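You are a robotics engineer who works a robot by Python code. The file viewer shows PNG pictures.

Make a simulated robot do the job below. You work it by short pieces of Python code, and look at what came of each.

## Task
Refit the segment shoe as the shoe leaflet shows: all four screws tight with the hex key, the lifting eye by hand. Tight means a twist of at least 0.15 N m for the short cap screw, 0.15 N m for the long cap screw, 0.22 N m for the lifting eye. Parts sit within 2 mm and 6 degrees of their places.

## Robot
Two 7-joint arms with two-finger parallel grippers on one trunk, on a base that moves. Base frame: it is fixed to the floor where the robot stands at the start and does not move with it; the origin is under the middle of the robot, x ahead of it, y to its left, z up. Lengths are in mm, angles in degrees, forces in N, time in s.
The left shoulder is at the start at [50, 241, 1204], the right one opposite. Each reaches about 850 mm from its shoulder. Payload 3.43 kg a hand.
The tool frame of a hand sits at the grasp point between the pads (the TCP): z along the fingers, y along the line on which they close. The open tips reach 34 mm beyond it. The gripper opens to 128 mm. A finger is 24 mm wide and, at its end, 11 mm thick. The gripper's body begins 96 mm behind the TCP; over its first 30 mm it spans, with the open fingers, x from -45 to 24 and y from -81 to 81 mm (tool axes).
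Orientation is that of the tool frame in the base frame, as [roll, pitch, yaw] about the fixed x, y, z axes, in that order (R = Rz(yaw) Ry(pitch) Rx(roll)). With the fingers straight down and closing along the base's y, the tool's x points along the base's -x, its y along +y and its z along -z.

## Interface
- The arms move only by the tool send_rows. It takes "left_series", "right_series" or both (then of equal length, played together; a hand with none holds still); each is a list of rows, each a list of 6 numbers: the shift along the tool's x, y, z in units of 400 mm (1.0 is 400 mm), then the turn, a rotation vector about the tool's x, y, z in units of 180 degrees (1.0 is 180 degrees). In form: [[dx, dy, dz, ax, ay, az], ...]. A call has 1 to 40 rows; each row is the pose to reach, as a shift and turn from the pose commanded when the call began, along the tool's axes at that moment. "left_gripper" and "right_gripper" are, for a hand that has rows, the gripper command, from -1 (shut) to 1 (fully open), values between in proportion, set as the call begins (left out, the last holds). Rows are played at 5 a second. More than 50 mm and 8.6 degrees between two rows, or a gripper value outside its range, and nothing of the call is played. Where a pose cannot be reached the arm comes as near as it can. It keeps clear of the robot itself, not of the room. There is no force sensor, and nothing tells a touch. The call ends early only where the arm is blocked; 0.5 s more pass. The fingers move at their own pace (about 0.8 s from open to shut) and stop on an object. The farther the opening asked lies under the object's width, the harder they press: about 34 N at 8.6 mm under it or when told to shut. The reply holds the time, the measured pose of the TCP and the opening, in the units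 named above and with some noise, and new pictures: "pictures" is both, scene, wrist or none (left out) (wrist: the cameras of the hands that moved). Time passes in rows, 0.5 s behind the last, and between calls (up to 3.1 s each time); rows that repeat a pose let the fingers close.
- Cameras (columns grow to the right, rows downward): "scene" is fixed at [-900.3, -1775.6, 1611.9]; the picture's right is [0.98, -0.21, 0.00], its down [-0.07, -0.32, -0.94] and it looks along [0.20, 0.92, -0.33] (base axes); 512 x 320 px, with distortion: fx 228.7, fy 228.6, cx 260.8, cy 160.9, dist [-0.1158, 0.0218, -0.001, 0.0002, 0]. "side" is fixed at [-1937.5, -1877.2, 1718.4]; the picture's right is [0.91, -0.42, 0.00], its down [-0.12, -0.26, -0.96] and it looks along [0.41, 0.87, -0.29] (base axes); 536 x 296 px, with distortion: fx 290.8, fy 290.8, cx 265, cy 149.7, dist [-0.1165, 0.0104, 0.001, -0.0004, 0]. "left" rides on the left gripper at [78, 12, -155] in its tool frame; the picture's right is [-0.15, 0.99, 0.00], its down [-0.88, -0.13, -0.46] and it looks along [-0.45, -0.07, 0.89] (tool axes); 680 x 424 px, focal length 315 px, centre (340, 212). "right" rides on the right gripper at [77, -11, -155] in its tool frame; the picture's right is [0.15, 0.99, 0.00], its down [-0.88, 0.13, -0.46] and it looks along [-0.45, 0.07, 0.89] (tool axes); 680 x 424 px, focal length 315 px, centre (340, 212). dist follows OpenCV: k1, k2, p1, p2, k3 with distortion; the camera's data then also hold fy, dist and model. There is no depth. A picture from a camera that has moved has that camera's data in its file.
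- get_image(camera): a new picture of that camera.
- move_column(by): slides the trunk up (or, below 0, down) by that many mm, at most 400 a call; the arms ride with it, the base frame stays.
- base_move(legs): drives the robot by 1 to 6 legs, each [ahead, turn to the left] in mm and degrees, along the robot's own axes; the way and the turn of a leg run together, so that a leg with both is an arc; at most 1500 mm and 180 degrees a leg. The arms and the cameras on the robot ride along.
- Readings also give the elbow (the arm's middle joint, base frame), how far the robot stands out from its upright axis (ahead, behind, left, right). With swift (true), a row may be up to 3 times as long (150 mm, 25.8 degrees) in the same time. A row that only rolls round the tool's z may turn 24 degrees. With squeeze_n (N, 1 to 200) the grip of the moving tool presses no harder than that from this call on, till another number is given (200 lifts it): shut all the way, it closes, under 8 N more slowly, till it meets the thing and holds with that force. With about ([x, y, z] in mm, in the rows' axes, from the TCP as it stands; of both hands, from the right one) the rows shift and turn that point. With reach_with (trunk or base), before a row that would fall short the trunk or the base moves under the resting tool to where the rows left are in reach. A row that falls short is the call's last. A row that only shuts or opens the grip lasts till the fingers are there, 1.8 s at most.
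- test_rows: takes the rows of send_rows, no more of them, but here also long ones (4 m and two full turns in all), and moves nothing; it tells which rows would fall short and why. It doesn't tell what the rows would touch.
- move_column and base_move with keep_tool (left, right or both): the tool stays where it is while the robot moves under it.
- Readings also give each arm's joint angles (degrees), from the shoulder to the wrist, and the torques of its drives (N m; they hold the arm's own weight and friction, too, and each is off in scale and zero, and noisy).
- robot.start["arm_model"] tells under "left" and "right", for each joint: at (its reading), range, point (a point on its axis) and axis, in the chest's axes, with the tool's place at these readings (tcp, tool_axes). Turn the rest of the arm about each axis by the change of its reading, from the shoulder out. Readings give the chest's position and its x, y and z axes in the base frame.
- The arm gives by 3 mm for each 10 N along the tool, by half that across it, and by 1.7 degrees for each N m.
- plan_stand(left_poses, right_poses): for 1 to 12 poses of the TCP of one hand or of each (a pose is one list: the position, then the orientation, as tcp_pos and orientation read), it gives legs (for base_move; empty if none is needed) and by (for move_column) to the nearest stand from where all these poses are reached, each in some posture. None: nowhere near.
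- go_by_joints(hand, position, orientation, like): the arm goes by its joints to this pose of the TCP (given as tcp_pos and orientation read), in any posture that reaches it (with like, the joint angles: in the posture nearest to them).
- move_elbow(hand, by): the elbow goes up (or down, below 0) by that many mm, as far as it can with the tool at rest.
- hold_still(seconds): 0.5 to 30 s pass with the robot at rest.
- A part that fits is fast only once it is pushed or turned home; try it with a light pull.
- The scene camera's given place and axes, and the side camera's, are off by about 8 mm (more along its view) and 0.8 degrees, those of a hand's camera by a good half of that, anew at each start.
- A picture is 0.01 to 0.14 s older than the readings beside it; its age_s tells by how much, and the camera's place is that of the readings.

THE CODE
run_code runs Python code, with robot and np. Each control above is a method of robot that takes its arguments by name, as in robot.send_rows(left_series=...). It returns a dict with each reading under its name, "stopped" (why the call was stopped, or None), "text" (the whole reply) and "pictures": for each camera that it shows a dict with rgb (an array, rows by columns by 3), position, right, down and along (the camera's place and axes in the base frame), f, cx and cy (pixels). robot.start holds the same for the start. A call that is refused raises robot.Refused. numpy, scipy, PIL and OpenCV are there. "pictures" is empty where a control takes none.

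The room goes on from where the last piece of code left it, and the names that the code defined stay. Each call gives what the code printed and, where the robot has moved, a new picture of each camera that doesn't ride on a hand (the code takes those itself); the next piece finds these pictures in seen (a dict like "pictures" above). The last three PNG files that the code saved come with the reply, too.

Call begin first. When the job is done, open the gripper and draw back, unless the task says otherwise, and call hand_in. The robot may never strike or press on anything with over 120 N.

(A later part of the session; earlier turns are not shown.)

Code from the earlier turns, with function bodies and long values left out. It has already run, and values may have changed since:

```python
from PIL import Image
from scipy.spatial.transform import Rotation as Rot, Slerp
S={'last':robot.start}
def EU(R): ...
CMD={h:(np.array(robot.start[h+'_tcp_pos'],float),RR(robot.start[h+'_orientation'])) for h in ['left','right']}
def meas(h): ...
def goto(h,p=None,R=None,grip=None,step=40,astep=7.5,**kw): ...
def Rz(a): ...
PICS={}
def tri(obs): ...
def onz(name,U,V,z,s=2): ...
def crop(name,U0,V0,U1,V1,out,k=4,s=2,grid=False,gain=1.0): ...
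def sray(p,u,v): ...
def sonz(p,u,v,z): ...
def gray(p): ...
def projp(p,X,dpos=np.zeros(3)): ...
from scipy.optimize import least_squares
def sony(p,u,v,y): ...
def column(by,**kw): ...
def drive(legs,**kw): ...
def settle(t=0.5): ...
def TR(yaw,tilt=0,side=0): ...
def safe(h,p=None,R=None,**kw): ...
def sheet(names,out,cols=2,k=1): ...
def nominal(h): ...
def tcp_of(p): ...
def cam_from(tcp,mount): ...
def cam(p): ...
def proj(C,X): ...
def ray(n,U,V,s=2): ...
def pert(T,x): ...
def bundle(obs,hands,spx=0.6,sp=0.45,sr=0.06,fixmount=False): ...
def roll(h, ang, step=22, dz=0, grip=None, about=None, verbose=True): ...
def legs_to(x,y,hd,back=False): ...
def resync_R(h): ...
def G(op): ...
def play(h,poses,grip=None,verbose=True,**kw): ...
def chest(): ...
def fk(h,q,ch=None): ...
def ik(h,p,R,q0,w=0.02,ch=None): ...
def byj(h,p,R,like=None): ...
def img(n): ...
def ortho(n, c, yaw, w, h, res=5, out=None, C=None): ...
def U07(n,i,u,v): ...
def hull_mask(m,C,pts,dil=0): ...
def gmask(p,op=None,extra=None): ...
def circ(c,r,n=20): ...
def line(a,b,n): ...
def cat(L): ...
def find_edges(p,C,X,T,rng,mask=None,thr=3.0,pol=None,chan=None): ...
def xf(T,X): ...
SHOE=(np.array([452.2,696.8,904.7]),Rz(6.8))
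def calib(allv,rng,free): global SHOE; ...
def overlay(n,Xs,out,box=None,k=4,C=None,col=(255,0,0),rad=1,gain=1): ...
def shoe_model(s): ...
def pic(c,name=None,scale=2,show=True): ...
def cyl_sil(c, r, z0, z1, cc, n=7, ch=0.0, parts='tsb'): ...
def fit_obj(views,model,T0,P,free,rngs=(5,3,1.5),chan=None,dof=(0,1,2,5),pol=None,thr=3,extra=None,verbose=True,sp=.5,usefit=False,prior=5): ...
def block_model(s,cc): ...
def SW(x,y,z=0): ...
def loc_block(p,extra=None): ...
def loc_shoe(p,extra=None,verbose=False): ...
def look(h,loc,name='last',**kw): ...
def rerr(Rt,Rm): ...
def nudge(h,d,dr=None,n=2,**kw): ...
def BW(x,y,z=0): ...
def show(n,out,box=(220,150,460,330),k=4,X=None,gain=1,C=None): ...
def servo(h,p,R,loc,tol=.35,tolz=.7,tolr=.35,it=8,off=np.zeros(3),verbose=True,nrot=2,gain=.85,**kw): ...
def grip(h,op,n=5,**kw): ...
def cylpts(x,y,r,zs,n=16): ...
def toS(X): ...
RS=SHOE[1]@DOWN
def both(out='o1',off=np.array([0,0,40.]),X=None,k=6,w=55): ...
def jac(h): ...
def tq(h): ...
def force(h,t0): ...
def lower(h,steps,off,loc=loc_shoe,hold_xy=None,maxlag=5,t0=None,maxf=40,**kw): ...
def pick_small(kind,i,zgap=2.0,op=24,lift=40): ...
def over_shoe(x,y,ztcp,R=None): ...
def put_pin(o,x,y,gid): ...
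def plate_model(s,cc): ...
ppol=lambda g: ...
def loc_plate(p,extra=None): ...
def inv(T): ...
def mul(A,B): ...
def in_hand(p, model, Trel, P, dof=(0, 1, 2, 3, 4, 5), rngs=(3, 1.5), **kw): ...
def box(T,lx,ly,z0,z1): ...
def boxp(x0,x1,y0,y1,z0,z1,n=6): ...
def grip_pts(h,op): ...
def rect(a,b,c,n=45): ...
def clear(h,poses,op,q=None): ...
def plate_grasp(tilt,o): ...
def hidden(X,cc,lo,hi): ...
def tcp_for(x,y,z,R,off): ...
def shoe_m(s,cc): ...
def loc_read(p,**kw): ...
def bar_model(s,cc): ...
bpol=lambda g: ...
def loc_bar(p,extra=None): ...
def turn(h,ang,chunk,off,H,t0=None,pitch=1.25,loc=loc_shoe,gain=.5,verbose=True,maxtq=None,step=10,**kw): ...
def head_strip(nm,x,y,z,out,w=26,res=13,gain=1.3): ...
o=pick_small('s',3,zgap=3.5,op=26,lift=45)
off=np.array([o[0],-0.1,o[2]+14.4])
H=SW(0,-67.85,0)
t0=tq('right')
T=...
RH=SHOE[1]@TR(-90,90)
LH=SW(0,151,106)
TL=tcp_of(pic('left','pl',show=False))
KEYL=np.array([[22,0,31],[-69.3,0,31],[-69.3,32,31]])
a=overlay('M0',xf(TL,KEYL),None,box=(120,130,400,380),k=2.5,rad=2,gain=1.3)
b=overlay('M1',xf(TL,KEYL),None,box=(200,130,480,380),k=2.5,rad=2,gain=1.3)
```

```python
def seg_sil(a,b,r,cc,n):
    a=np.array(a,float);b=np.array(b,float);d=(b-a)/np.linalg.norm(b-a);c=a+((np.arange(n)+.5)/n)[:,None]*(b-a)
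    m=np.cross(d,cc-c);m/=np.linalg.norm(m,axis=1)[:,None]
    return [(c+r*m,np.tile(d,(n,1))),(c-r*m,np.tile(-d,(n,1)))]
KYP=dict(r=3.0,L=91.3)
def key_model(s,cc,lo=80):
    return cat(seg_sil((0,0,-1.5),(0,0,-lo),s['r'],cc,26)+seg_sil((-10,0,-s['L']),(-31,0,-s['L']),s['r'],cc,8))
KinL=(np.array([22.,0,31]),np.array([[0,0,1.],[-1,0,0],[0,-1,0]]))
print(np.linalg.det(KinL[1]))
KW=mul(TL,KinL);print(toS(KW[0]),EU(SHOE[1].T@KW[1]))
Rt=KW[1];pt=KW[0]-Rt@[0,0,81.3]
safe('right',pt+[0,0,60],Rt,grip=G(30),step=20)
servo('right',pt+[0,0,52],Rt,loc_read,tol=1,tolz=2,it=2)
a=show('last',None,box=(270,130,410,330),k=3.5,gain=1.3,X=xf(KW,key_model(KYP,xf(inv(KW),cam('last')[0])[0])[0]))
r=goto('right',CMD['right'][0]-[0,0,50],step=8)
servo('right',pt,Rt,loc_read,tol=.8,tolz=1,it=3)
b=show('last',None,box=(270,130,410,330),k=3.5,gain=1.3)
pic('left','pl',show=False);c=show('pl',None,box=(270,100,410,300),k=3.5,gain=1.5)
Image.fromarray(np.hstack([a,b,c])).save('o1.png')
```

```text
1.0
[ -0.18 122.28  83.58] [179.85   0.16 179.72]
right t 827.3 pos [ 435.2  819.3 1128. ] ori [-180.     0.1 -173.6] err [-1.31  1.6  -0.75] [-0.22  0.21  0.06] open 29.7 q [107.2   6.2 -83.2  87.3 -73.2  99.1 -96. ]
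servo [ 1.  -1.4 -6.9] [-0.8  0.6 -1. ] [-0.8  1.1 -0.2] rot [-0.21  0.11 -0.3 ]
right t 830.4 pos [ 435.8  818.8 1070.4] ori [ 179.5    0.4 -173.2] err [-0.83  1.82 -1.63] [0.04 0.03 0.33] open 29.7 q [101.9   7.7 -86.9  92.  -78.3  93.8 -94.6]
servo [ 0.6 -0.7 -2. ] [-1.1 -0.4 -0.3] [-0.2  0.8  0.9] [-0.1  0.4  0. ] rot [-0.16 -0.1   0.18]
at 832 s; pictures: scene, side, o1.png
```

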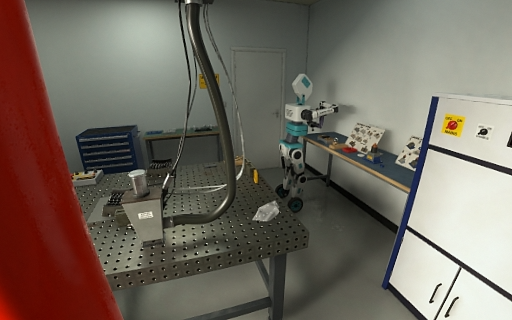

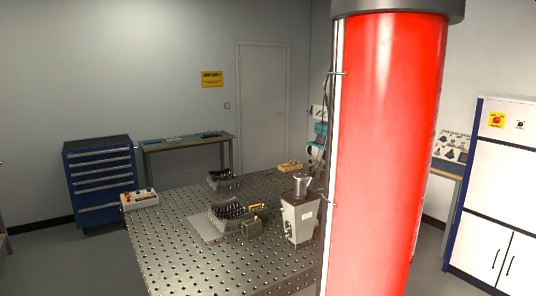

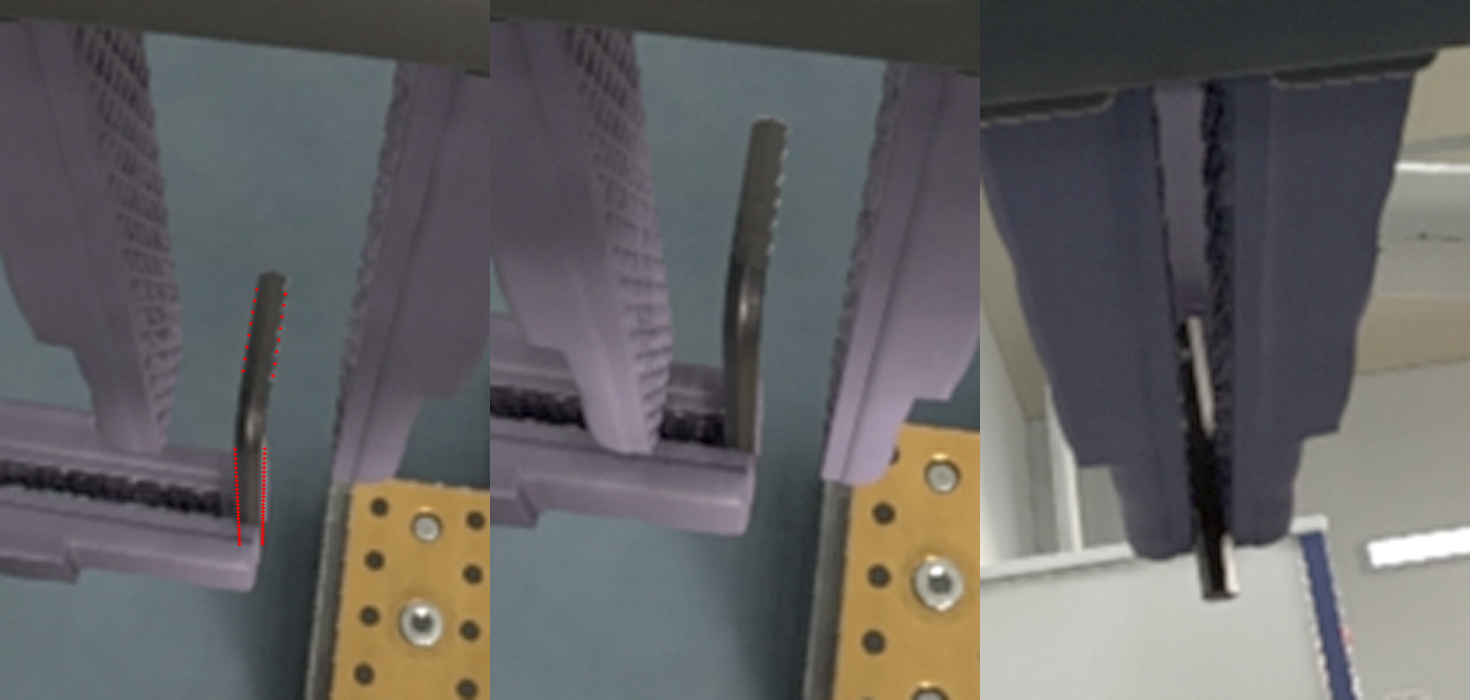

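```python
def key_up(s,cc): return cat(seg_sil((0,0,-40),(0,0,-80),s['r'],cc,14)+seg_sil((-10,0,-s['L']),(-31,0,-s['L']),s['r'],cc,10))
K0=(np.array([0,0,81.3]),np.eye(3))
Kq=in_hand(PICS['last'],key_up,K0,KYP,dof=(1,3,5),thr=2);print(EU(Kq[1]))
grip('right',0,6);print(S['last']['left_opening'],meas('left')[0]-CMD['left'][0],meas('right')[0]-CMD['right'][0])
grip('left',40,4)
goto('left',SW(0,200,106),step=12);grip('left',128,3)
safe('left',SW(0,215,75),SHOE[1]@TR(-90,62),step=15)
safe('right',SW(0,68,140),RS,step=15);settle()
T=look('right',loc_shoe,'N0');pl=pic('left','N0l',show=False);print(S['last']['right_opening'])
Xk=key_model(KYP,np.array([74,-10,-240.]))[0]
a=show('N0',None,box=(290,130,390,290),k=5,gain=1.3,X=xf(T,xf(K0,Xk)))
u=proj(cam('N0l'),xf(T,[0,0,45]))[0].astype(int)
b=show('N0l',None,box=(u[0]-60,u[1]-80,u[0]+60,u[1]+80),k=5,gain=1.3,X=xf(T,xf(K0,key_model(KYP,np.array([0,300,0.]))[0])))
Image.fromarray(np.hstack([a,b])).save('o1.png')
```

```text
in hand [ 0.   1.1 81.3] rot [ -0.08 180.    -0.43] n 47 mad 0.12
[-0.27  0.    0.05]
opening 5.2
5.5 [-0.35  1.85  0.21] [ 0.39  1.1  -2.01]
opening 39.6
left t 836.8 pos [ 427.4  896.5 1010.1] ori [105.5  89.7  21.9] err [-0.7   1.28  0.17] [ 0.05 -0.12 -0.22] open 39.6 q [  70.6   63.3 -103.8  100.1    7.1   54.5   53.6]
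opening 127.8
left t 839.9 pos [424.9 910.4 980.3] ori [179.6  61.7  96.3] err [-1.56  0.24  1.35] [0.25 0.   0.03] open 127.8 q [  94.5   65.  -119.6  109.5  -22.5   40.1   84.3]
right t 841.1 pos [ 444.7  766.3 1043.6] ori [-180.     0.3 -173.4] err [ 1.48  2.23 -0.22] [-0.03 -0.14 -0.02] open 5.2 q [ 99.1  17.5 -88.8 101.1 -81.   92.2 -95.8]
5.2
at 842 s; pictures: scene, side, o1.png
```

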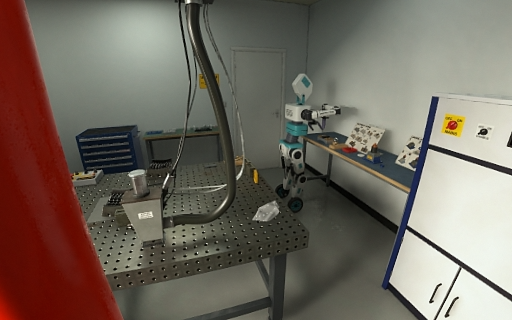

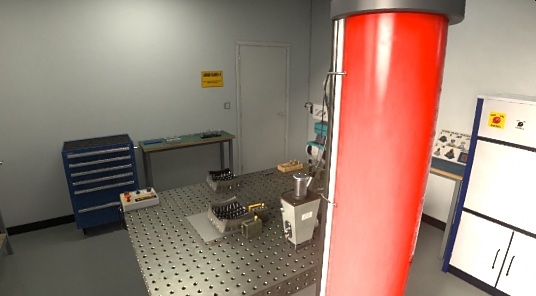

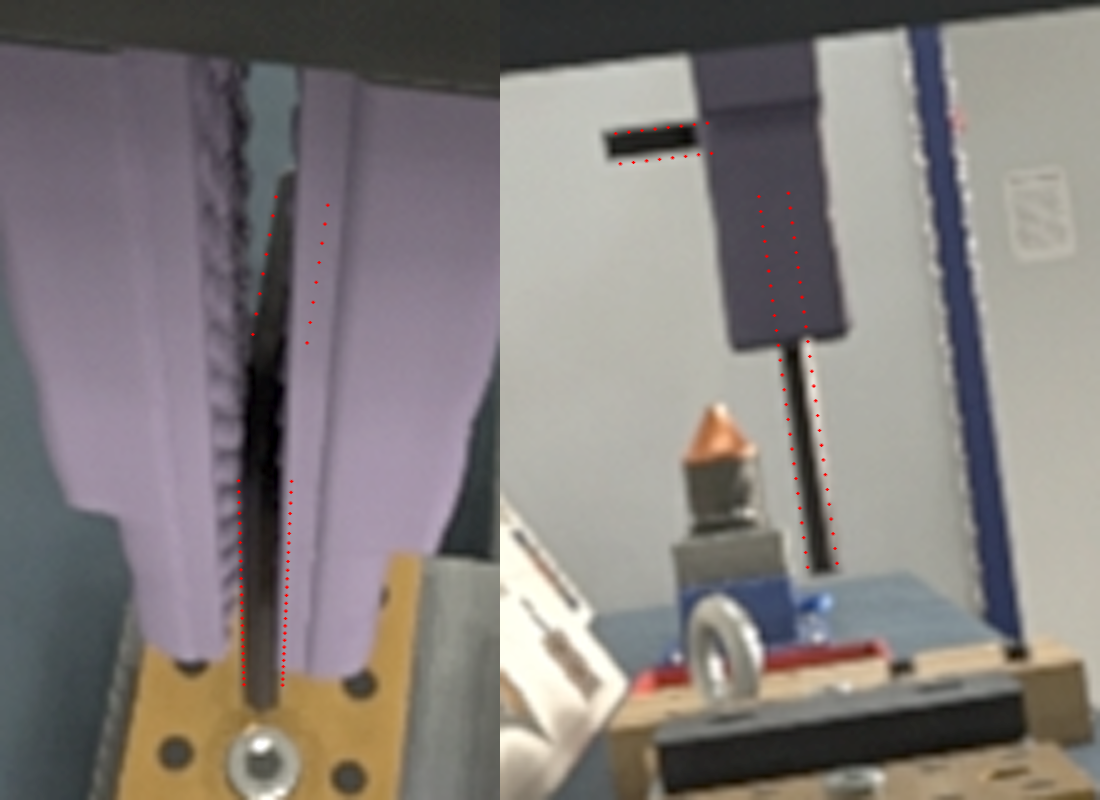

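```python
def measure_key(K,rolls=(-50,90,90,90),back=True):
    D=[]
    for a in rolls:
        roll('right',a,verbose=False);settle()
        T=look('right',loc_shoe);pl=pic('left');D.append((T,pl,PICS['last']))
    CL=cam(D[0][1]);res=[]
    for T,pl,pr in D:
        Kw=mul(T,K);cc=xf(inv(Kw),CL[0])[0]
        X,Tn,g=cat(seg_sil((0,0,-2),(0,0,-42),3.0,cc,20))
        E,nn,ok=find_edges(pl,CL,xf(Kw,X),Tn@Kw[1].T,2.5,None,thr=4)
        res.append((T,X,E,nn,ok))
    def f(x):
        Kx=(K[0]+[x[0],x[1],0],Rot.from_rotvec(np.radians([x[2],x[3],0])).as_matrix()@K[1]);r=[]
        for i,(T,X,E,nn,ok) in enumerate(res):
            d=((proj(CL,xf(mul(T,Kx),X))-E)*nn).sum(1)
            j=i%2;d=d+np.r_[np.full(20,x[4+2*j]),np.full(20,x[5+2*j])]+x[8]*np.r_[X[:20,2],-X[20:,2]]/40
            r.append(d[ok])
        return np.concatenate(r)
    s=least_squares(f,np.zeros(9),loss='cauchy',f_scale=.3);x=s.x
    print('key fit',x,'mad',np.median(abs(s.fun)).round(2),len(s.fun))
    if back: roll('right',-sum(rolls),verbose=False)
    return (K[0]+[x[0],x[1],0],Rot.from_rotvec(np.radians([x[2],x[3],0])).as_matrix()@K[1]),D
goto('right',SW(0,68,142),RS,verbose=False)
KR,D=measure_key(K0)
print(KR[0],EU(KR[1]))
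ims=[]
for T,pl,pr in D:
    CL=cam(D[0][1]);Kw=mul(T,KR);u=proj(CL,Kw[0])[0].astype(int)
    ims.append(overlay(pl,xf(Kw,np.vstack([cat(seg_sil((0,0,0),(0,0,-45),3,xf(inv(Kw),CL[0])[0],4))[0],[[0,0,0]]])),None,box=(u[0]-20,u[1]-60,u[0]+14,u[1]+10),k=9,C=CL,gain=1.3))
Image.fromarray(np.hstack(ims)).save('o1.png')
```

```text
key fit [ 0.84 -0.01 -0.    0.17 -2.03 -0.06 -0.82  0.08  0.01] mad 0.05 147
[ 0.84 -0.01 81.3 ] [-0.    0.17 -0.  ]
at 853 s; pictures: scene, side, o1.png
```

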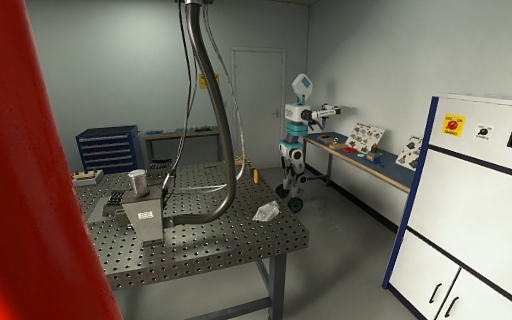

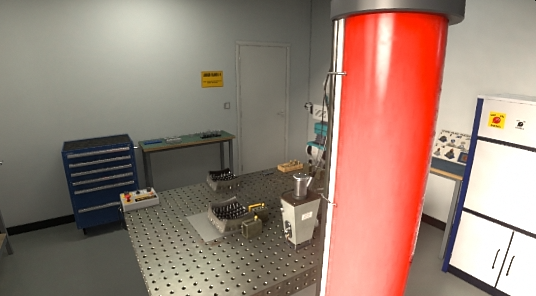

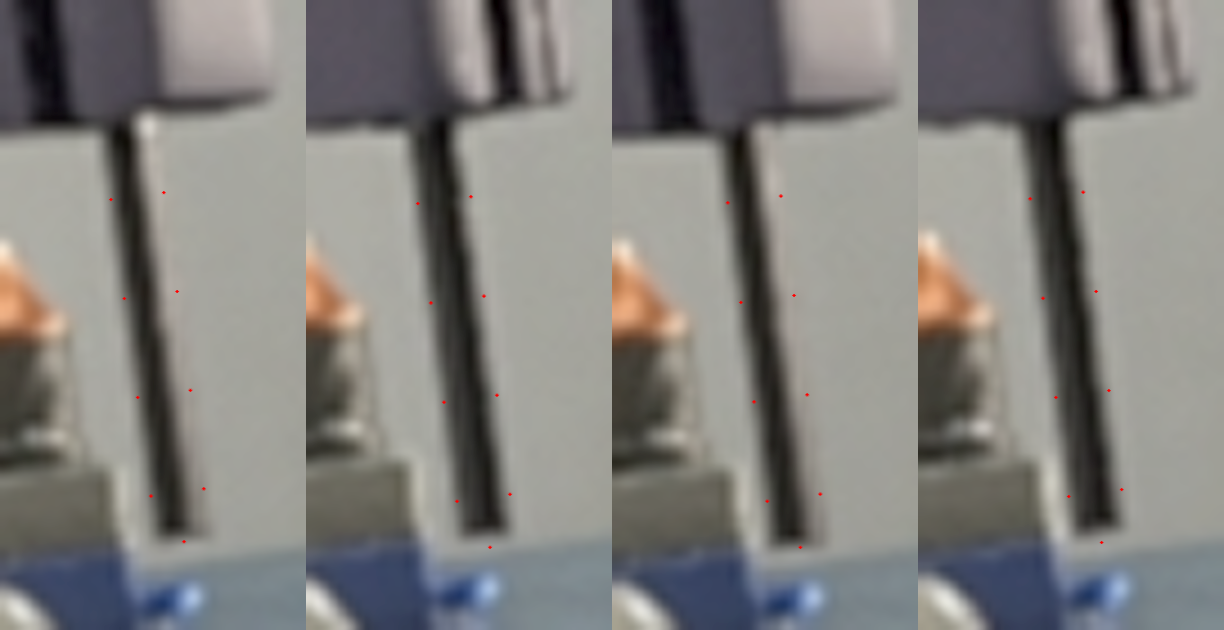

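```python
KR=(np.array([.84,0,80.8]),KR[1]);koff=KR[0]
EXH=[cylpts(koff[0],0,4,[30,82],8)]
def Rang(a): return RS@Rz(a)     # a = clockwise angle from the home roll
def ktip(T=None):
    T=T or PICS['last']['fit'];return toS(xf(T,koff)[0])
def kang(T=None):
    T=T or PICS['last']['fit'];M=RS.T@T[1];a=np.degrees(np.arctan2(M[1,0],M[0,0]));return (a+75)%360-75
def kstep(da,dz=0,dxy=(0,0),n=1):
    p0,R0=CMD['right'];m=max(1,int(np.ceil(abs(da)/8)));ps=[]
    for i in range(1,m+1):
        R=R0@Rz(da*i/m);ps.append((p0+R0@koff-R@koff+np.array([dxy[0],dxy[1],-dz])*i/m,R))
    return play('right',ps+[ps[-1]]*(n-1),verbose=False)
def klog(t0,tag=''):
    T=look('right',loc_shoe,extra=EXH);F=force('right',t0);d7=tq('right')[6]-t0[6]
    print(tag,'a %.0f tip'%kang(),ktip().round(1),'F',F.round(0),'t7 %.2f'%d7,'op',S['last']['right_opening'])
    return T,F,d7
H=SW(0,68,0)
roll('right',-50,verbose=False)
goto('right',tcp_for(0,68,24,Rang(-50),koff),Rang(-50),step=10,verbose=False)
servo('right',H+[0,0,20],Rang(-50),loc_shoe,off=koff,tol=.35,extra=EXH,gain=.7)
t0=tq('right')
T=lower('right',[1.5,1.5,1.5,1.5,1.5],koff,hold_xy=H,maxlag=1.8,t0=t0,extra=EXH)
both(off=koff,k=7,w=45)
```

```text
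servo [-0.2 -1.1 -3. ] [-0.7  0.4 -0.9] [ 0.4  0.2 -0.6] [ 0.3 -0.9 -0.8] [ 0.4  0.1 -0.7] [-0.6  0.4  0.7] [-0.6  0.4  0.6] [-0.8 -0.6  0.4] [ 0.2 -0.8  0.6] rot [-0.18  0.02 -0.09]
  down 1.5 tip [-0.5 67.8 18.3] lag 0.4 F [-0. -0.  1.]
  down 3.0 tip [-0.1 67.9 17.7] lag 1.3 F [1. 0. 2.]
  down 4.5 tip [-0.1 67.9 17.7] lag 2.8 F [ 0. -0.  5.]
at 860 s; pictures: scene, side, o1.png
```

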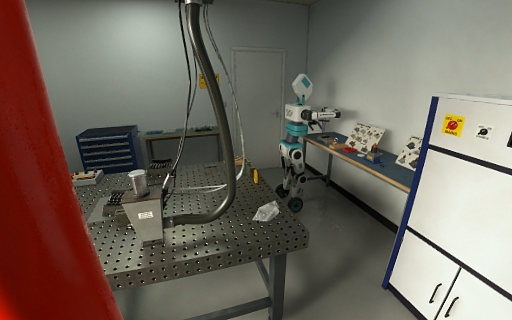

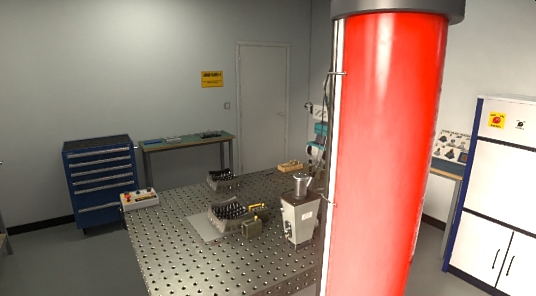

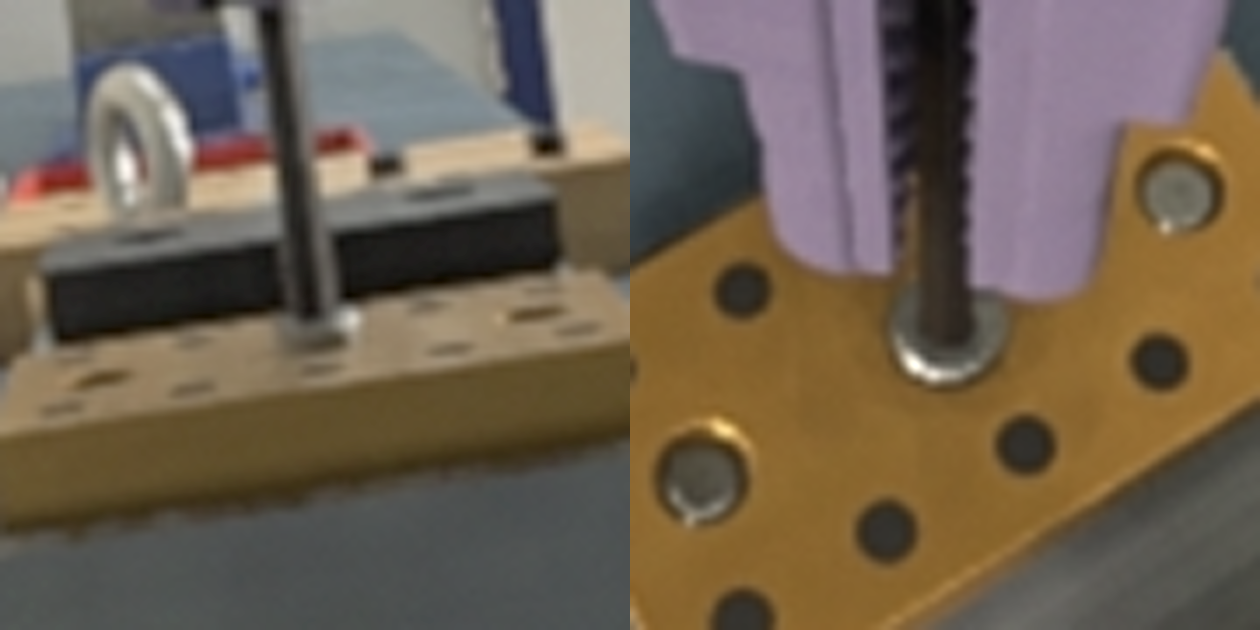

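```python
z0=ktip()[2]
for i in range(12):
    e=H[:2]-xf(PICS['last']['fit'],koff)[0][:2]
    kstep(6,0,e*.4 if np.linalg.norm(e)>.3 else (0,0),n=2);klog(t0)
    if ktip()[2]<z0-1.2: break
if ktip()[2]<z0-1.2: T=lower('right',[1.5,1.5,1.5,1.5],koff,maxlag=1.8,t0=t0,extra=EXH)
both(off=koff,k=6,w=45)
```

```text
a -44 tip [-0.  67.9 17.5] F [ 0. -0.  5.] t7 0.05 op 5.2
 a -38 tip [-0.  68.  15.2] F [1. 3. 1.] t7 0.03 op 5.2
  down 1.5 tip [-0.  68.  14.4] lag 0.7 F [1. 2. 1.]
  down 3.0 tip [-0.  67.9 13.1] lag 0.8 F [1. 3. 2.]
  down 4.5 tip [ 0.  67.9 12.9] lag 2.2 F [1. 3. 5.]
at 863 s; pictures: scene, side, o1.png
```

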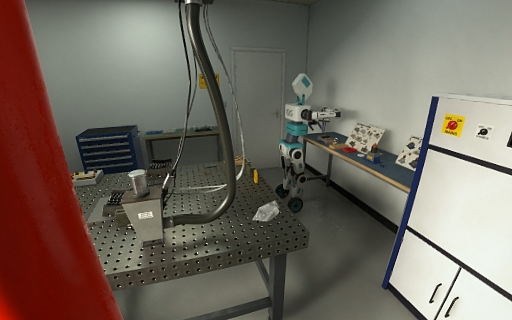

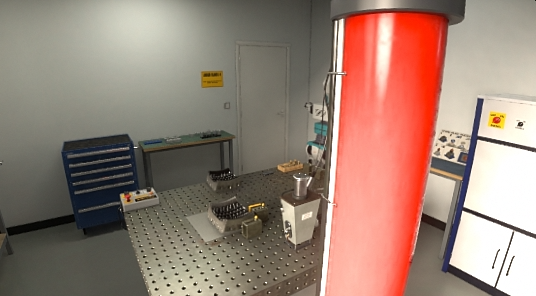

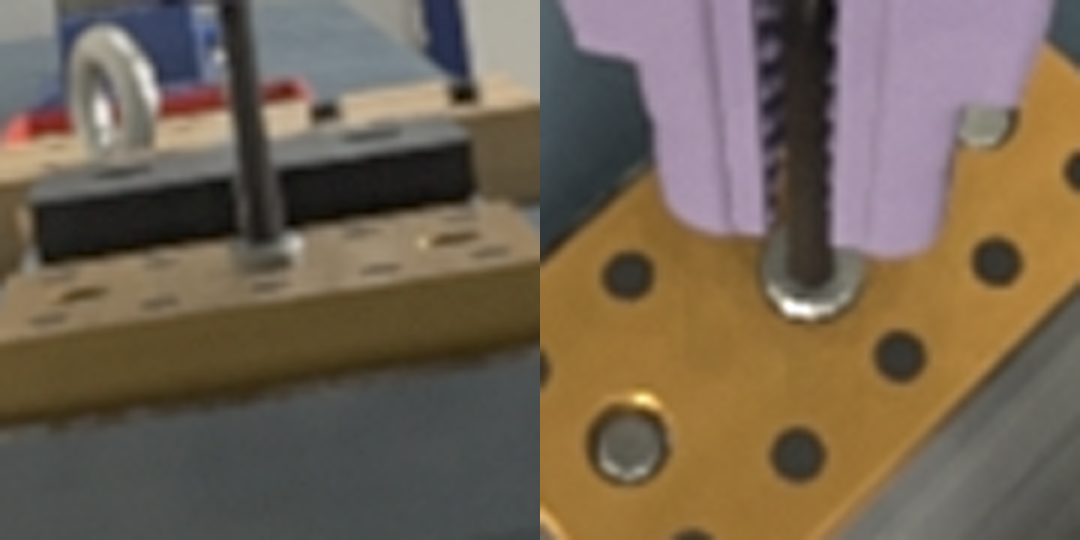

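```python
def drive_stroke(H,t0,a_end=222,chunk=20,stop=0.2,pitch=1.25,verbose=True):
    hist=[]
    while kang()<a_end-3:
        da=min(chunk,a_end-kang());tip=xf(PICS['last']['fit'],koff)[0]
        e=H[:2]-tip[:2];F=force('right',t0)
        dz=pitch*da/360+(0.4 if F[2]<2.5 else (-0.4 if F[2]>9 else 0))
        dxy=(e*.4 if np.linalg.norm(e)>.35 else np.zeros(2))+(F[:2]*0.05 if np.linalg.norm(F[:2])>5 else 0)
        r=kstep(da,dz,dxy)
        T=look('right',loc_shoe,extra=EXH);F=force('right',t0);d7=tq('right')[6]-t0[6]
        hist.append((kang(),ktip()[2],d7,S['last']['right_opening']))
        if verbose: print(' a %.0f tip'%kang(),ktip().round(1),'F',F.round(0),'t7 %.2f'%d7,'op',S['last']['right_opening'])
        if abs(d7)>stop or r['stopped']: return False,hist
    return True,hist
ok,h=drive_stroke(H,t0)
both(off=koff,k=6,w=45)
```

```text
a -18 tip [-0.1 67.9 12.8] F [0. 1. 3.] t7 0.08 op 5.2
 a 2 tip [-0.1 68.  12.5] F [-0.  2.  5.] t7 0.06 op 5.2
 a 22 tip [ 0.  67.9 12.2] F [1. 2. 5.] t7 0.03 op 5.2
 a 42 tip [-0.1 67.9 12.1] F [2. 3. 6.] t7 0.06 op 5.2
 a 62 tip [-0.1 67.9 11.8] F [1. 2. 7.] t7 0.00 op 5.2
 a 82 tip [-0.2 68.2 12.9] F [0. 2. 7.] t7 0.08 op 5.2
 a 102 tip [-0.1 68.5 13.4] F [-0.  0.  8.] t7 0.05 op 5.2
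 a 122 tip [ 0.1 68.6 13.5] F [2. 2. 7.] t7 0.06 op 5.2
 a 142 tip [ 0.2 68.2 12.4] F [1. 3. 6.] t7 0.05 op 5.2
 a 162 tip [ 0.2 67.9 11.9] F [1. 3. 7.] t7 -0.01 op 5.2
 a 182 tip [ 0.3 67.9 11.9] F [1. 2. 7.] t7 0.06 op 5.2
 a 202 tip [ 0.1 67.8 11.7] F [0. 3. 7.] t7 0.05 op 5.2
 a 222 tip [-0.1 67.8 11.6] F [1. 2. 7.] t7 0.07 op 5.2
at 876 s; pictures: scene, side, o1.png
```

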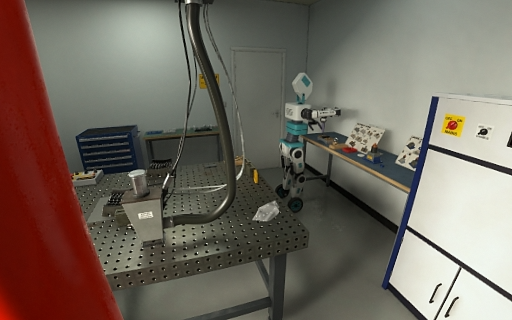

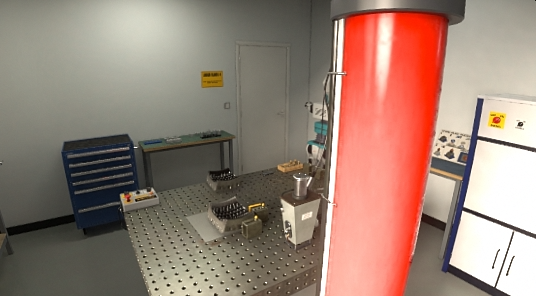

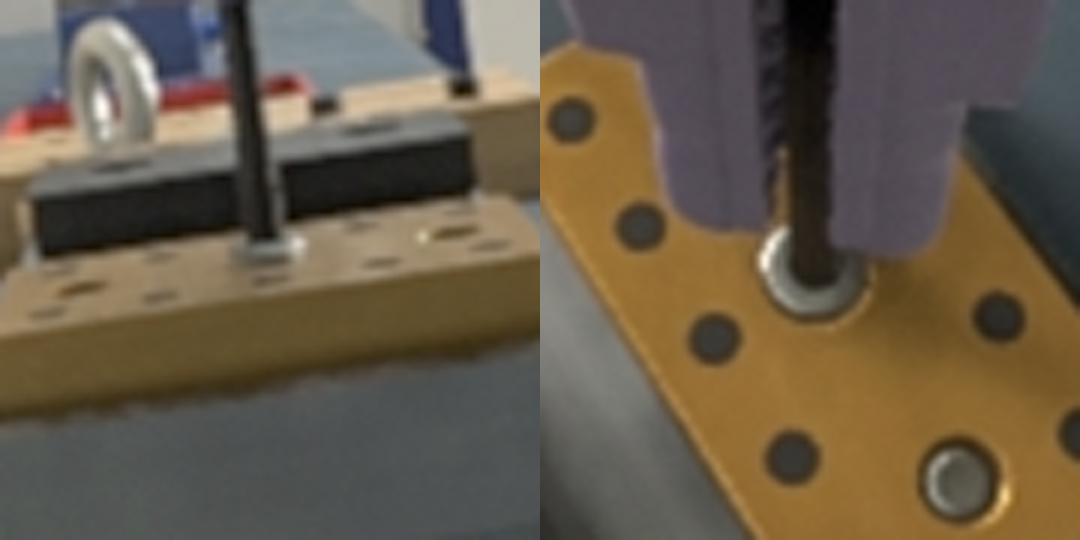

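```python
def key_out(up=9):
    kstep(-1.5,0,n=1);nudge('right',[0,0,3]);nudge('right',[0,0,up-3]);look('right',loc_shoe,extra=EXH)
def key_in(H,a,ztop,verbose=False):
    R=Rang(a);d=a-kang()
    if abs(d)>3: roll('right',d,about=koff,verbose=False)
    servo('right',H+[0,0,ztop+2],R,loc_shoe,off=koff,tol=.45,tolz=1,extra=EXH,gain=.65,it=6,verbose=verbose,tolr=.5)
    t0=np.mean([tq('right')]+[np.array(settle()['right_joint torques']) for _ in range(1)],0)
    def down(maxn=8):
        for i in range(maxn):
            e=H[:2]-xf(PICS['last']['fit'],koff)[0][:2];zb=ktip()[2]
            nudge('right',np.r_[e*.5 if np.linalg.norm(e)>.3 else [0,0],-1.3]);look('right',loc_shoe,extra=EXH)
            F=force('right',t0)
            if F[2]>3.5 and zb-ktip()[2]<.5: break
        return F
    F=down();z1=ktip()[2];n=0
    while ktip()[2]>ztop-2.5 and n<22:
        e=H[:2]-xf(PICS['last']['fit'],koff)[0][:2];F=force('right',t0)
        kstep(4,0.5 if F[2]<3 else 0,e*.5 if np.linalg.norm(e)>.25 else (0,0),n=2);look('right',loc_shoe,extra=EXH);n+=1
        if ktip()[2]<z1-1.2: F=down()
    if n: F=down(3)
    print('key in: first touch z %.1f, %d search steps, a %.0f tip'%(z1,n,kang()),ktip().round(1),'F',F.round(0))
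    return ktip()[2]<ztop-2.5,t0
def strokes(H,nmax,ztop,a_end=238,first_in=False,t0=None,chunk=20):
    for k in range(nmax):
        if not(first_in and k==0):
            a=kang()-300-2
            if a<-66: a+=60
            zt=ktip()[2]+4.8;key_out()
            okk,t0=key_in(H,a,zt)
            if not okk: print('key not in');return None,t0
        ok,h=drive_stroke(H,t0,a_end=a_end,verbose=False,chunk=chunk)
        h=np.array(h);print(' stroke to a %.0f z %.1f'%(h[-1,0],h[-1,1]),'t7',h[:,2].round(2),'op',h[-1,3])
        if not ok: return True,t0
    return False,t0
res,t0=strokes(H,2,None,first_in=True,t0=t0)
both(off=koff,k=6,w=45)
```

```text
stroke to a 238 z 11.6 t7 [0.07] op 5.2
key in: first touch z 12.8, 0 search steps, a -64 tip [-0.1 67.8 12.8] F [-1. -3.  7.]
 stroke to a 236 z 10.6 t7 [ 0.07 -0.06  0.05 -0.02  0.04  0.04  0.04  0.02  0.02  0.02  0.04 -0.01  0.02  0.02  0.05] op 5.2
at 901 s; pictures: scene, side, o1.png
```

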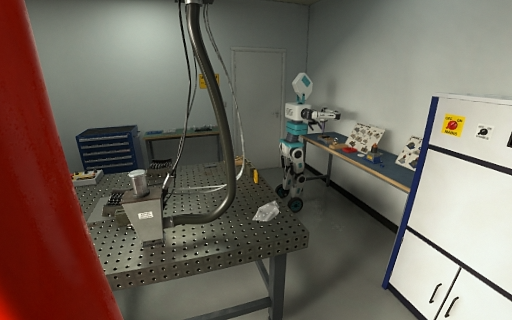

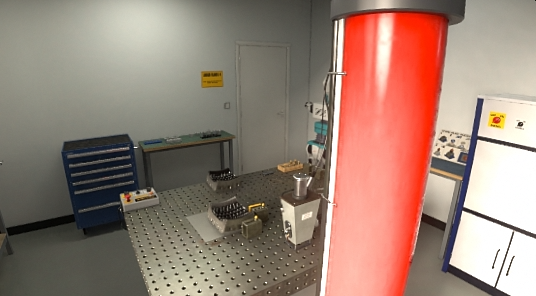

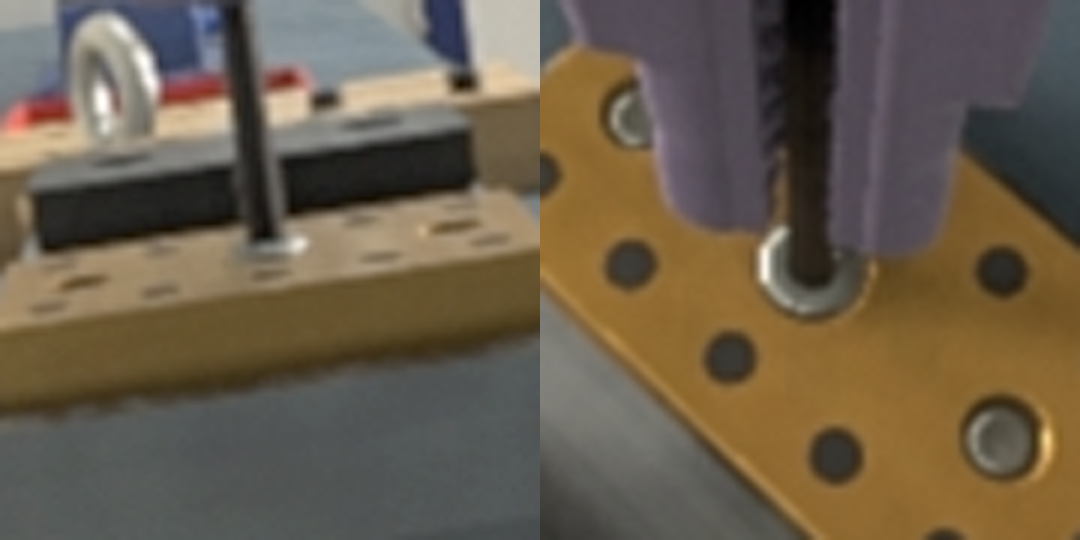

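```python
res,t0=strokes(H,4,None,t0=t0,chunk=10);print(res)
for i in range(4): settle();print('t7 %.2f'%(tq('right')[6]-t0[6]),S['last']['right_opening'])
both(off=koff,k=6,w=45)
```

```text
key in: first touch z 15.6, 1 search steps, a -3 tip [-0.1 68.2 10.7] F [ 2. -2.  7.]
 stroke to a 237 z 9.8 t7 [0.03 0.03 0.02 0.02 0.03 0.   0.03 0.03 0.   0.01 0.02 0.05 0.01 0.03 0.03 0.02 0.04 0.03 0.03 0.01 0.01 0.02 0.01 0.02] op 5.2
key in: first touch z 10.8, 0 search steps, a -65 tip [-0.2 67.8 10.8] F [ 2. -1.  5.]
 stroke to a 238 z 8.5 t7 [0.08 0.08 0.09 0.06 0.06 0.09 0.06 0.06 0.06 0.08 0.08 0.08 0.09 0.04 0.09 0.06 0.09 0.04 0.09 0.1  0.08 0.06 0.03 0.08 0.09 0.09 0.08 0.09 0.06
 0.08 0.06] op 5.2
key in: first touch z 9.8, 0 search steps, a -64 tip [ 0.  67.8  9.8] F [-0. -1.  4.]
 stroke to a 136 z 8.9 t7 [ 0.04  0.06  0.04  0.05  0.04  0.03  0.04  0.05 -0.03  0.04  0.04  0.02  0.05  0.05  0.05  0.06  0.1   0.16  0.2   0.23] op 5.2
True
t7 0.22 5.2
t7 0.15 5.2
t7 0.13 5.2
t7 0.13 5.2
at 994 s; pictures: scene, side, o1.png
```

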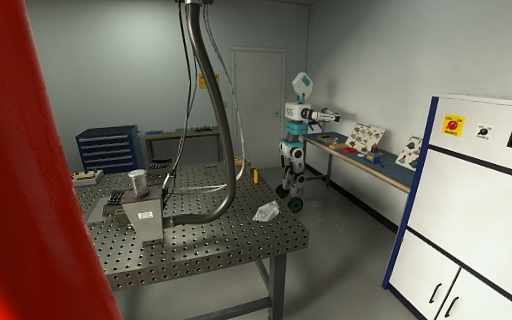

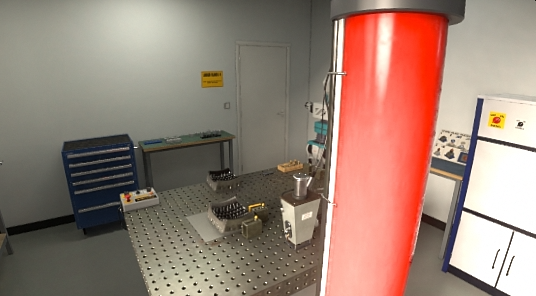

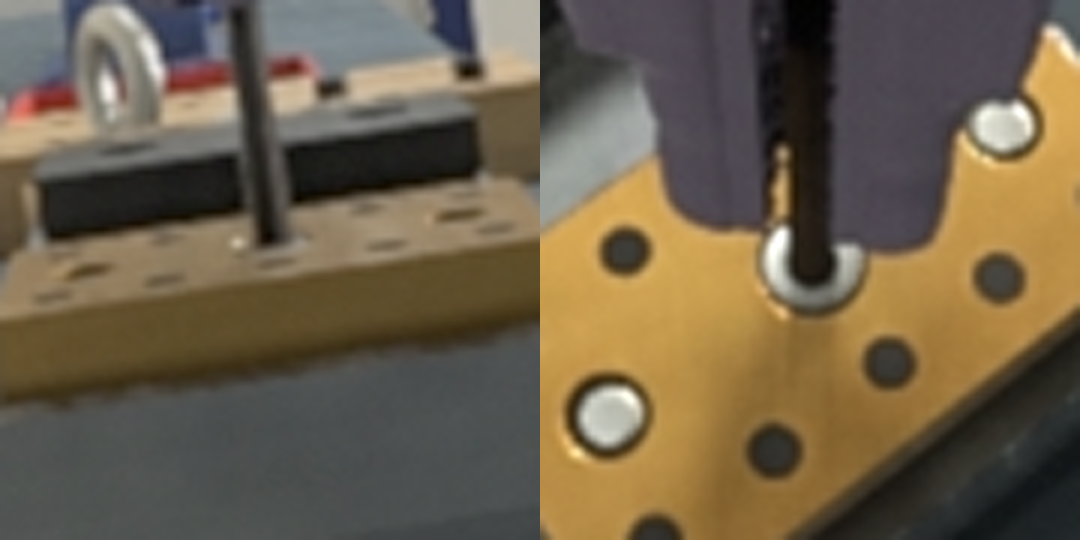

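```python
def tighten(H,t0,target=0.38,amax=238,nmax=16,da=5):
    out=[]
    for i in range(nmax):
        if kang()>amax: return False
        kstep(da,0,n=1);d7=tq('right')[6]-t0[6]
        look('right',loc_shoe,extra=EXH)
        out.append((round(kang()),round(d7,2),S['last']['right_opening']))
        if d7>=target or S['last']['right_opening']>6.3: break
    print('tighten',[(a,float(b),c) for a,b,c in out])
    print(' rest',[float(round(settle()['right_joint torques'][6]-t0[6],2)) for _ in range(3)],'tip',ktip().round(1),'F',force('right',t0).round(0))
    return out[-1][1]>=target
tighten(H,t0)
both(off=koff,k=6,w=45)
```

```text
tighten [(140, 0.26, 5.2), (146, 0.26, 5.2), (150, 0.31, 5.2), (156, 0.32, 5.3), (160, 0.38, 5.3)]
 rest [0.34, 0.27, 0.22] tip [ 0.3 68.4  8. ] F [ 1. -1.  5.]
at 998 s; pictures: scene, side, o1.png
```

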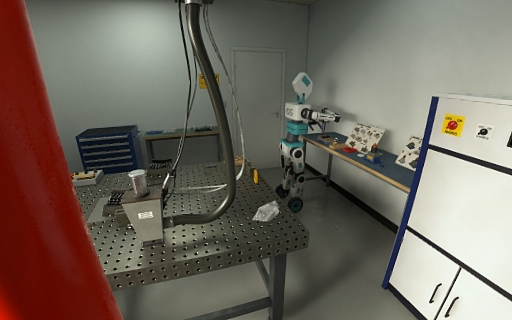

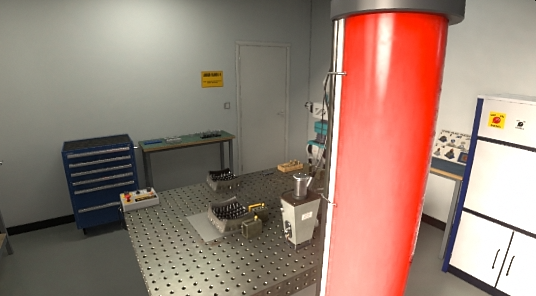

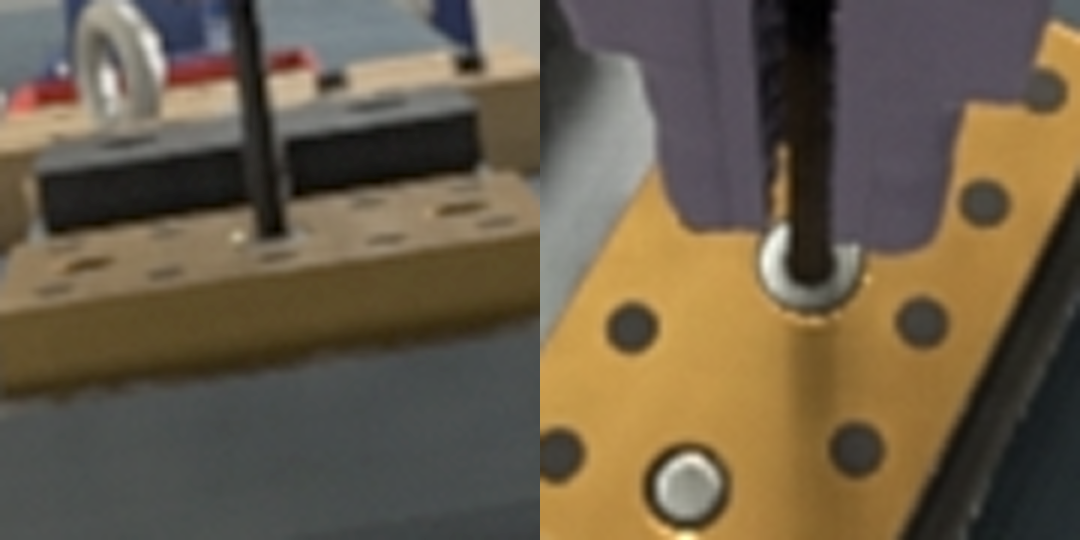

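```python
key_out(12)
nudge('right',[0,0,25])
H=SW(0,-68,0)
roll('right',-62-kang(),about=koff,verbose=False)
goto('right',tcp_for(0,-68,45,CMD['right'][1],koff),verbose=False,step=25)
goto('right',tcp_for(0,-68,26,CMD['right'][1],koff),verbose=False,step=8);look('right',loc_shoe,extra=EXH)
okk,t0=key_in(H,-62,18.0,verbose=True)
both(off=koff,k=6,w=45)
assert okk
res,t0=strokes(H,3,None,first_in=True,t0=t0);print(res)
```

```text
servo [ 1.  -1.4 -6.3] [ 0.2 -0.8 -1.7] [-0.5  0.4 -0.7] [ 0.4  0.1 -0.6] rot [-0.12 -0.17  0.01]
key in: first touch z 13.5, 0 search steps, a -62 tip [  0.2 -67.9  13.5] F [ 0. -2.  4.]
 stroke to a 238 z 12.2 t7 [0.04 0.03 0.04 0.06 0.04 0.04 0.04 0.02 0.03 0.05 0.02 0.02 0.02 0.03 0.03] op 5.2
key in: first touch z 12.5, 0 search steps, a -64 tip [  0.3 -68.1  12.5] F [-2.  1.  5.]
 stroke to a 236 z 11.1 t7 [0.02 0.02 0.06 0.05 0.02 0.04 0.02 0.05 0.02 0.05 0.02 0.02 0.02 0.02 0.02] op 5.2
key in: first touch z 11.3, 0 search steps, a -66 tip [  0.  -68.   11.3] F [ 1. -2.  7.]
 stroke to a 238 z 10.3 t7 [ 0.02  0.04 -0.01 -0.01  0.04  0.04  0.04  0.02  0.03  0.06  0.05 -0.02  0.04  0.05  0.03  0.05] op 5.2
False
at 1084 s; pictures: scene, side, o1.png
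```

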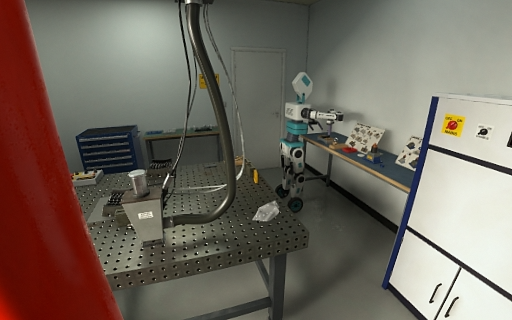

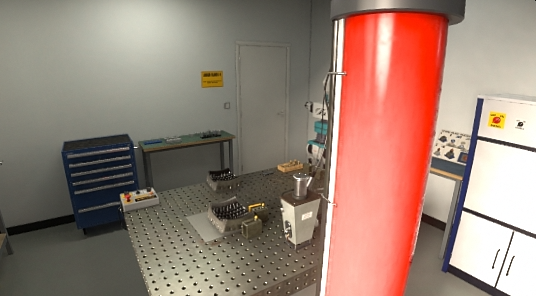

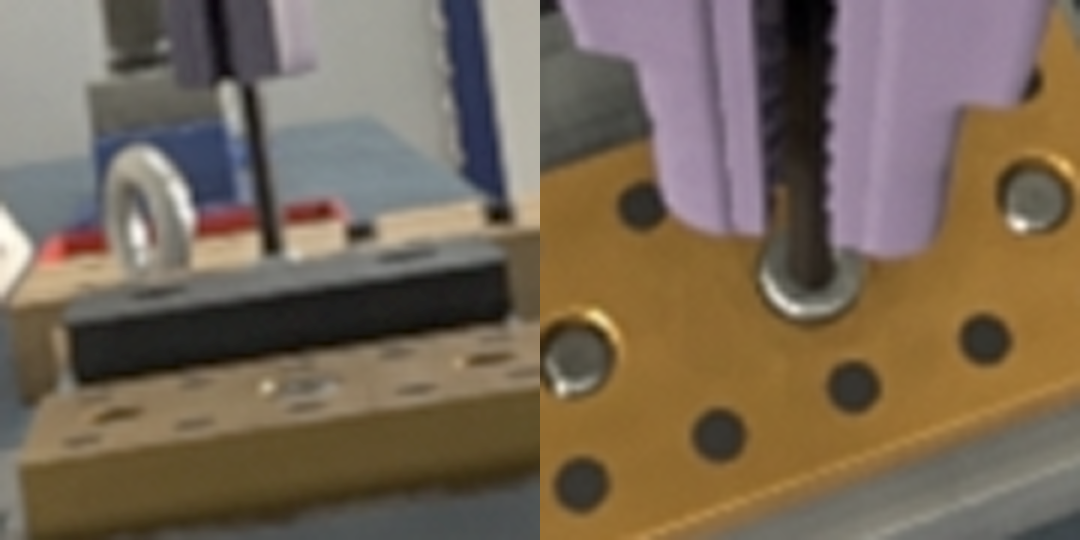

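```python
def finish(H,t0,nmax=4,target=.38):
    res,t0=strokes(H,nmax,None,t0=t0,chunk=15)
    if not res: return res,t0
    if not tighten(H,t0,target):
        if kang()>236:
            a=kang()-182;zt=ktip()[2]+4.8;key_out();okk,t0=key_in(H,a,zt);assert okk
            return tighten(H,t0,target,nmax=24),t0
        return False,t0
    return True,t0
res,t0=finish(H,t0);print(res)
both(off=koff,k=6,w=45)
```

```text
key in: first touch z 10.2, 0 search steps, a -64 tip [  0.1 -67.9  10.2] F [ 1. -2.  4.]
 stroke to a 236 z 9.1 t7 [-0.01  0.06  0.05  0.05  0.05  0.05  0.04  0.09  0.05  0.1   0.04  0.09  0.06  0.02  0.05  0.05  0.05  0.08  0.09  0.06] op 5.2
key in: first touch z 13.7, 1 search steps, a -2 tip [ -0.2 -67.8   9.1] F [ 1. -1.  8.]
 stroke to a 102 z 8.8 t7 [0.02 0.02 0.05 0.04 0.08 0.16 0.25] op 5.2
tighten [(107, 0.26, 5.2), (112, 0.3, 5.2), (117, 0.29, 5.3), (122, 0.32, 5.3), (127, 0.36, 5.3), (132, 0.38, 5.3), (137, 0.4, 5.7)]
 rest [0.38, 0.29, 0.31] tip [  0.  -67.2   8.7] F [ 2.  0. 10.]
True
at 1135 s; pictures: scene, side, o1.png
```

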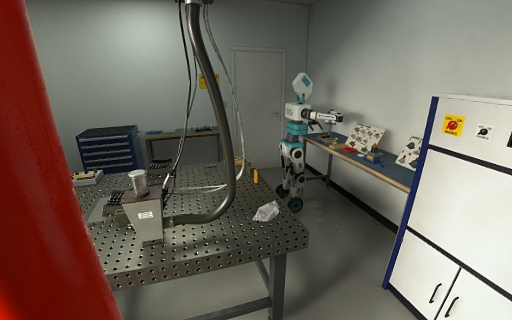

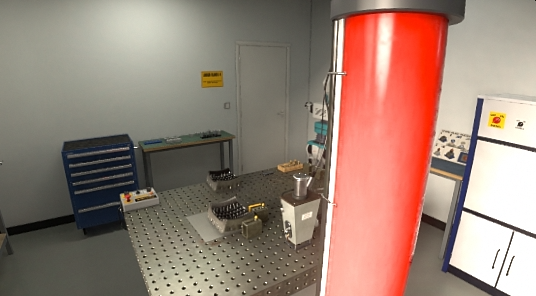

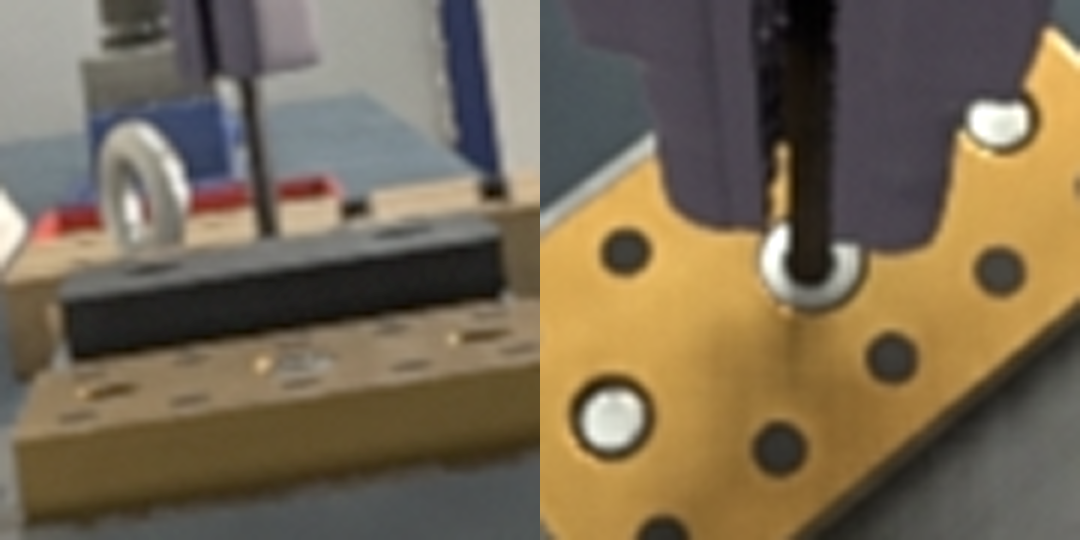

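```python
kstep(-2,0);key_out(12);nudge('right',[0,0,30]);print(S['last']['right_opening'])
roll('right',-kang(),about=koff,verbose=False)
def key_to_left():
    safe('right',tcp_for(0,60,84,RS,koff),RS,step=25,verbose=False)
    safe('left',SW(0,215,106),RH,step=20,grip=G(40),verbose=False)
    safe('right',tcp_for(0,120,84,RS,koff),RS,step=15,verbose=False);settle()
    Ts=[tcp_of(pic('right')) for _ in range(1)];T=Ts[0]
    Kw=mul(T,KR);KL=(np.array([22.,0,30.3]),KinL[1])
    Tl=mul(Kw,inv(KL));print('left target',toS(Tl[0]))
    goto('left',Tl[0]-30*Tl[1][:,2],Tl[1],step=12,verbose=False)
    servo('left',Tl[0]-20*Tl[1][:,2],Tl[1],loc_read,tol=1,tolz=1,it=2)
    goto('left',CMD['left'][0]+20*Tl[1][:,2],step=6,verbose=False)
    servo('left',Tl[0],Tl[1],loc_read,tol=.7,tolz=.8,it=4)
    pic('right','hr',show=False)
    a=show('last',None,box=(260,120,420,320),k=4,gain=1.4);b=show('hr',None,box=(220,160,380,360),k=4,gain=1.3)
    Image.fromarray(np.hstack([a,b])).save('o1.png')
    return KL
KL=key_to_left()
```

```text
5.4
left target [  2.43 151.23 104.21]
servo [  0.9 -10.3  -0. ] [ 1.1 -0.8  1.3] [-0.4 -0.8 -0.1] rot [ 0.31 -0.15 -0.21]
servo [ 0.2  0.4 -0.1] rot [ 0.29 -0.06 -0.06]
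at 1150 s; pictures: scene, side, o1.png
```

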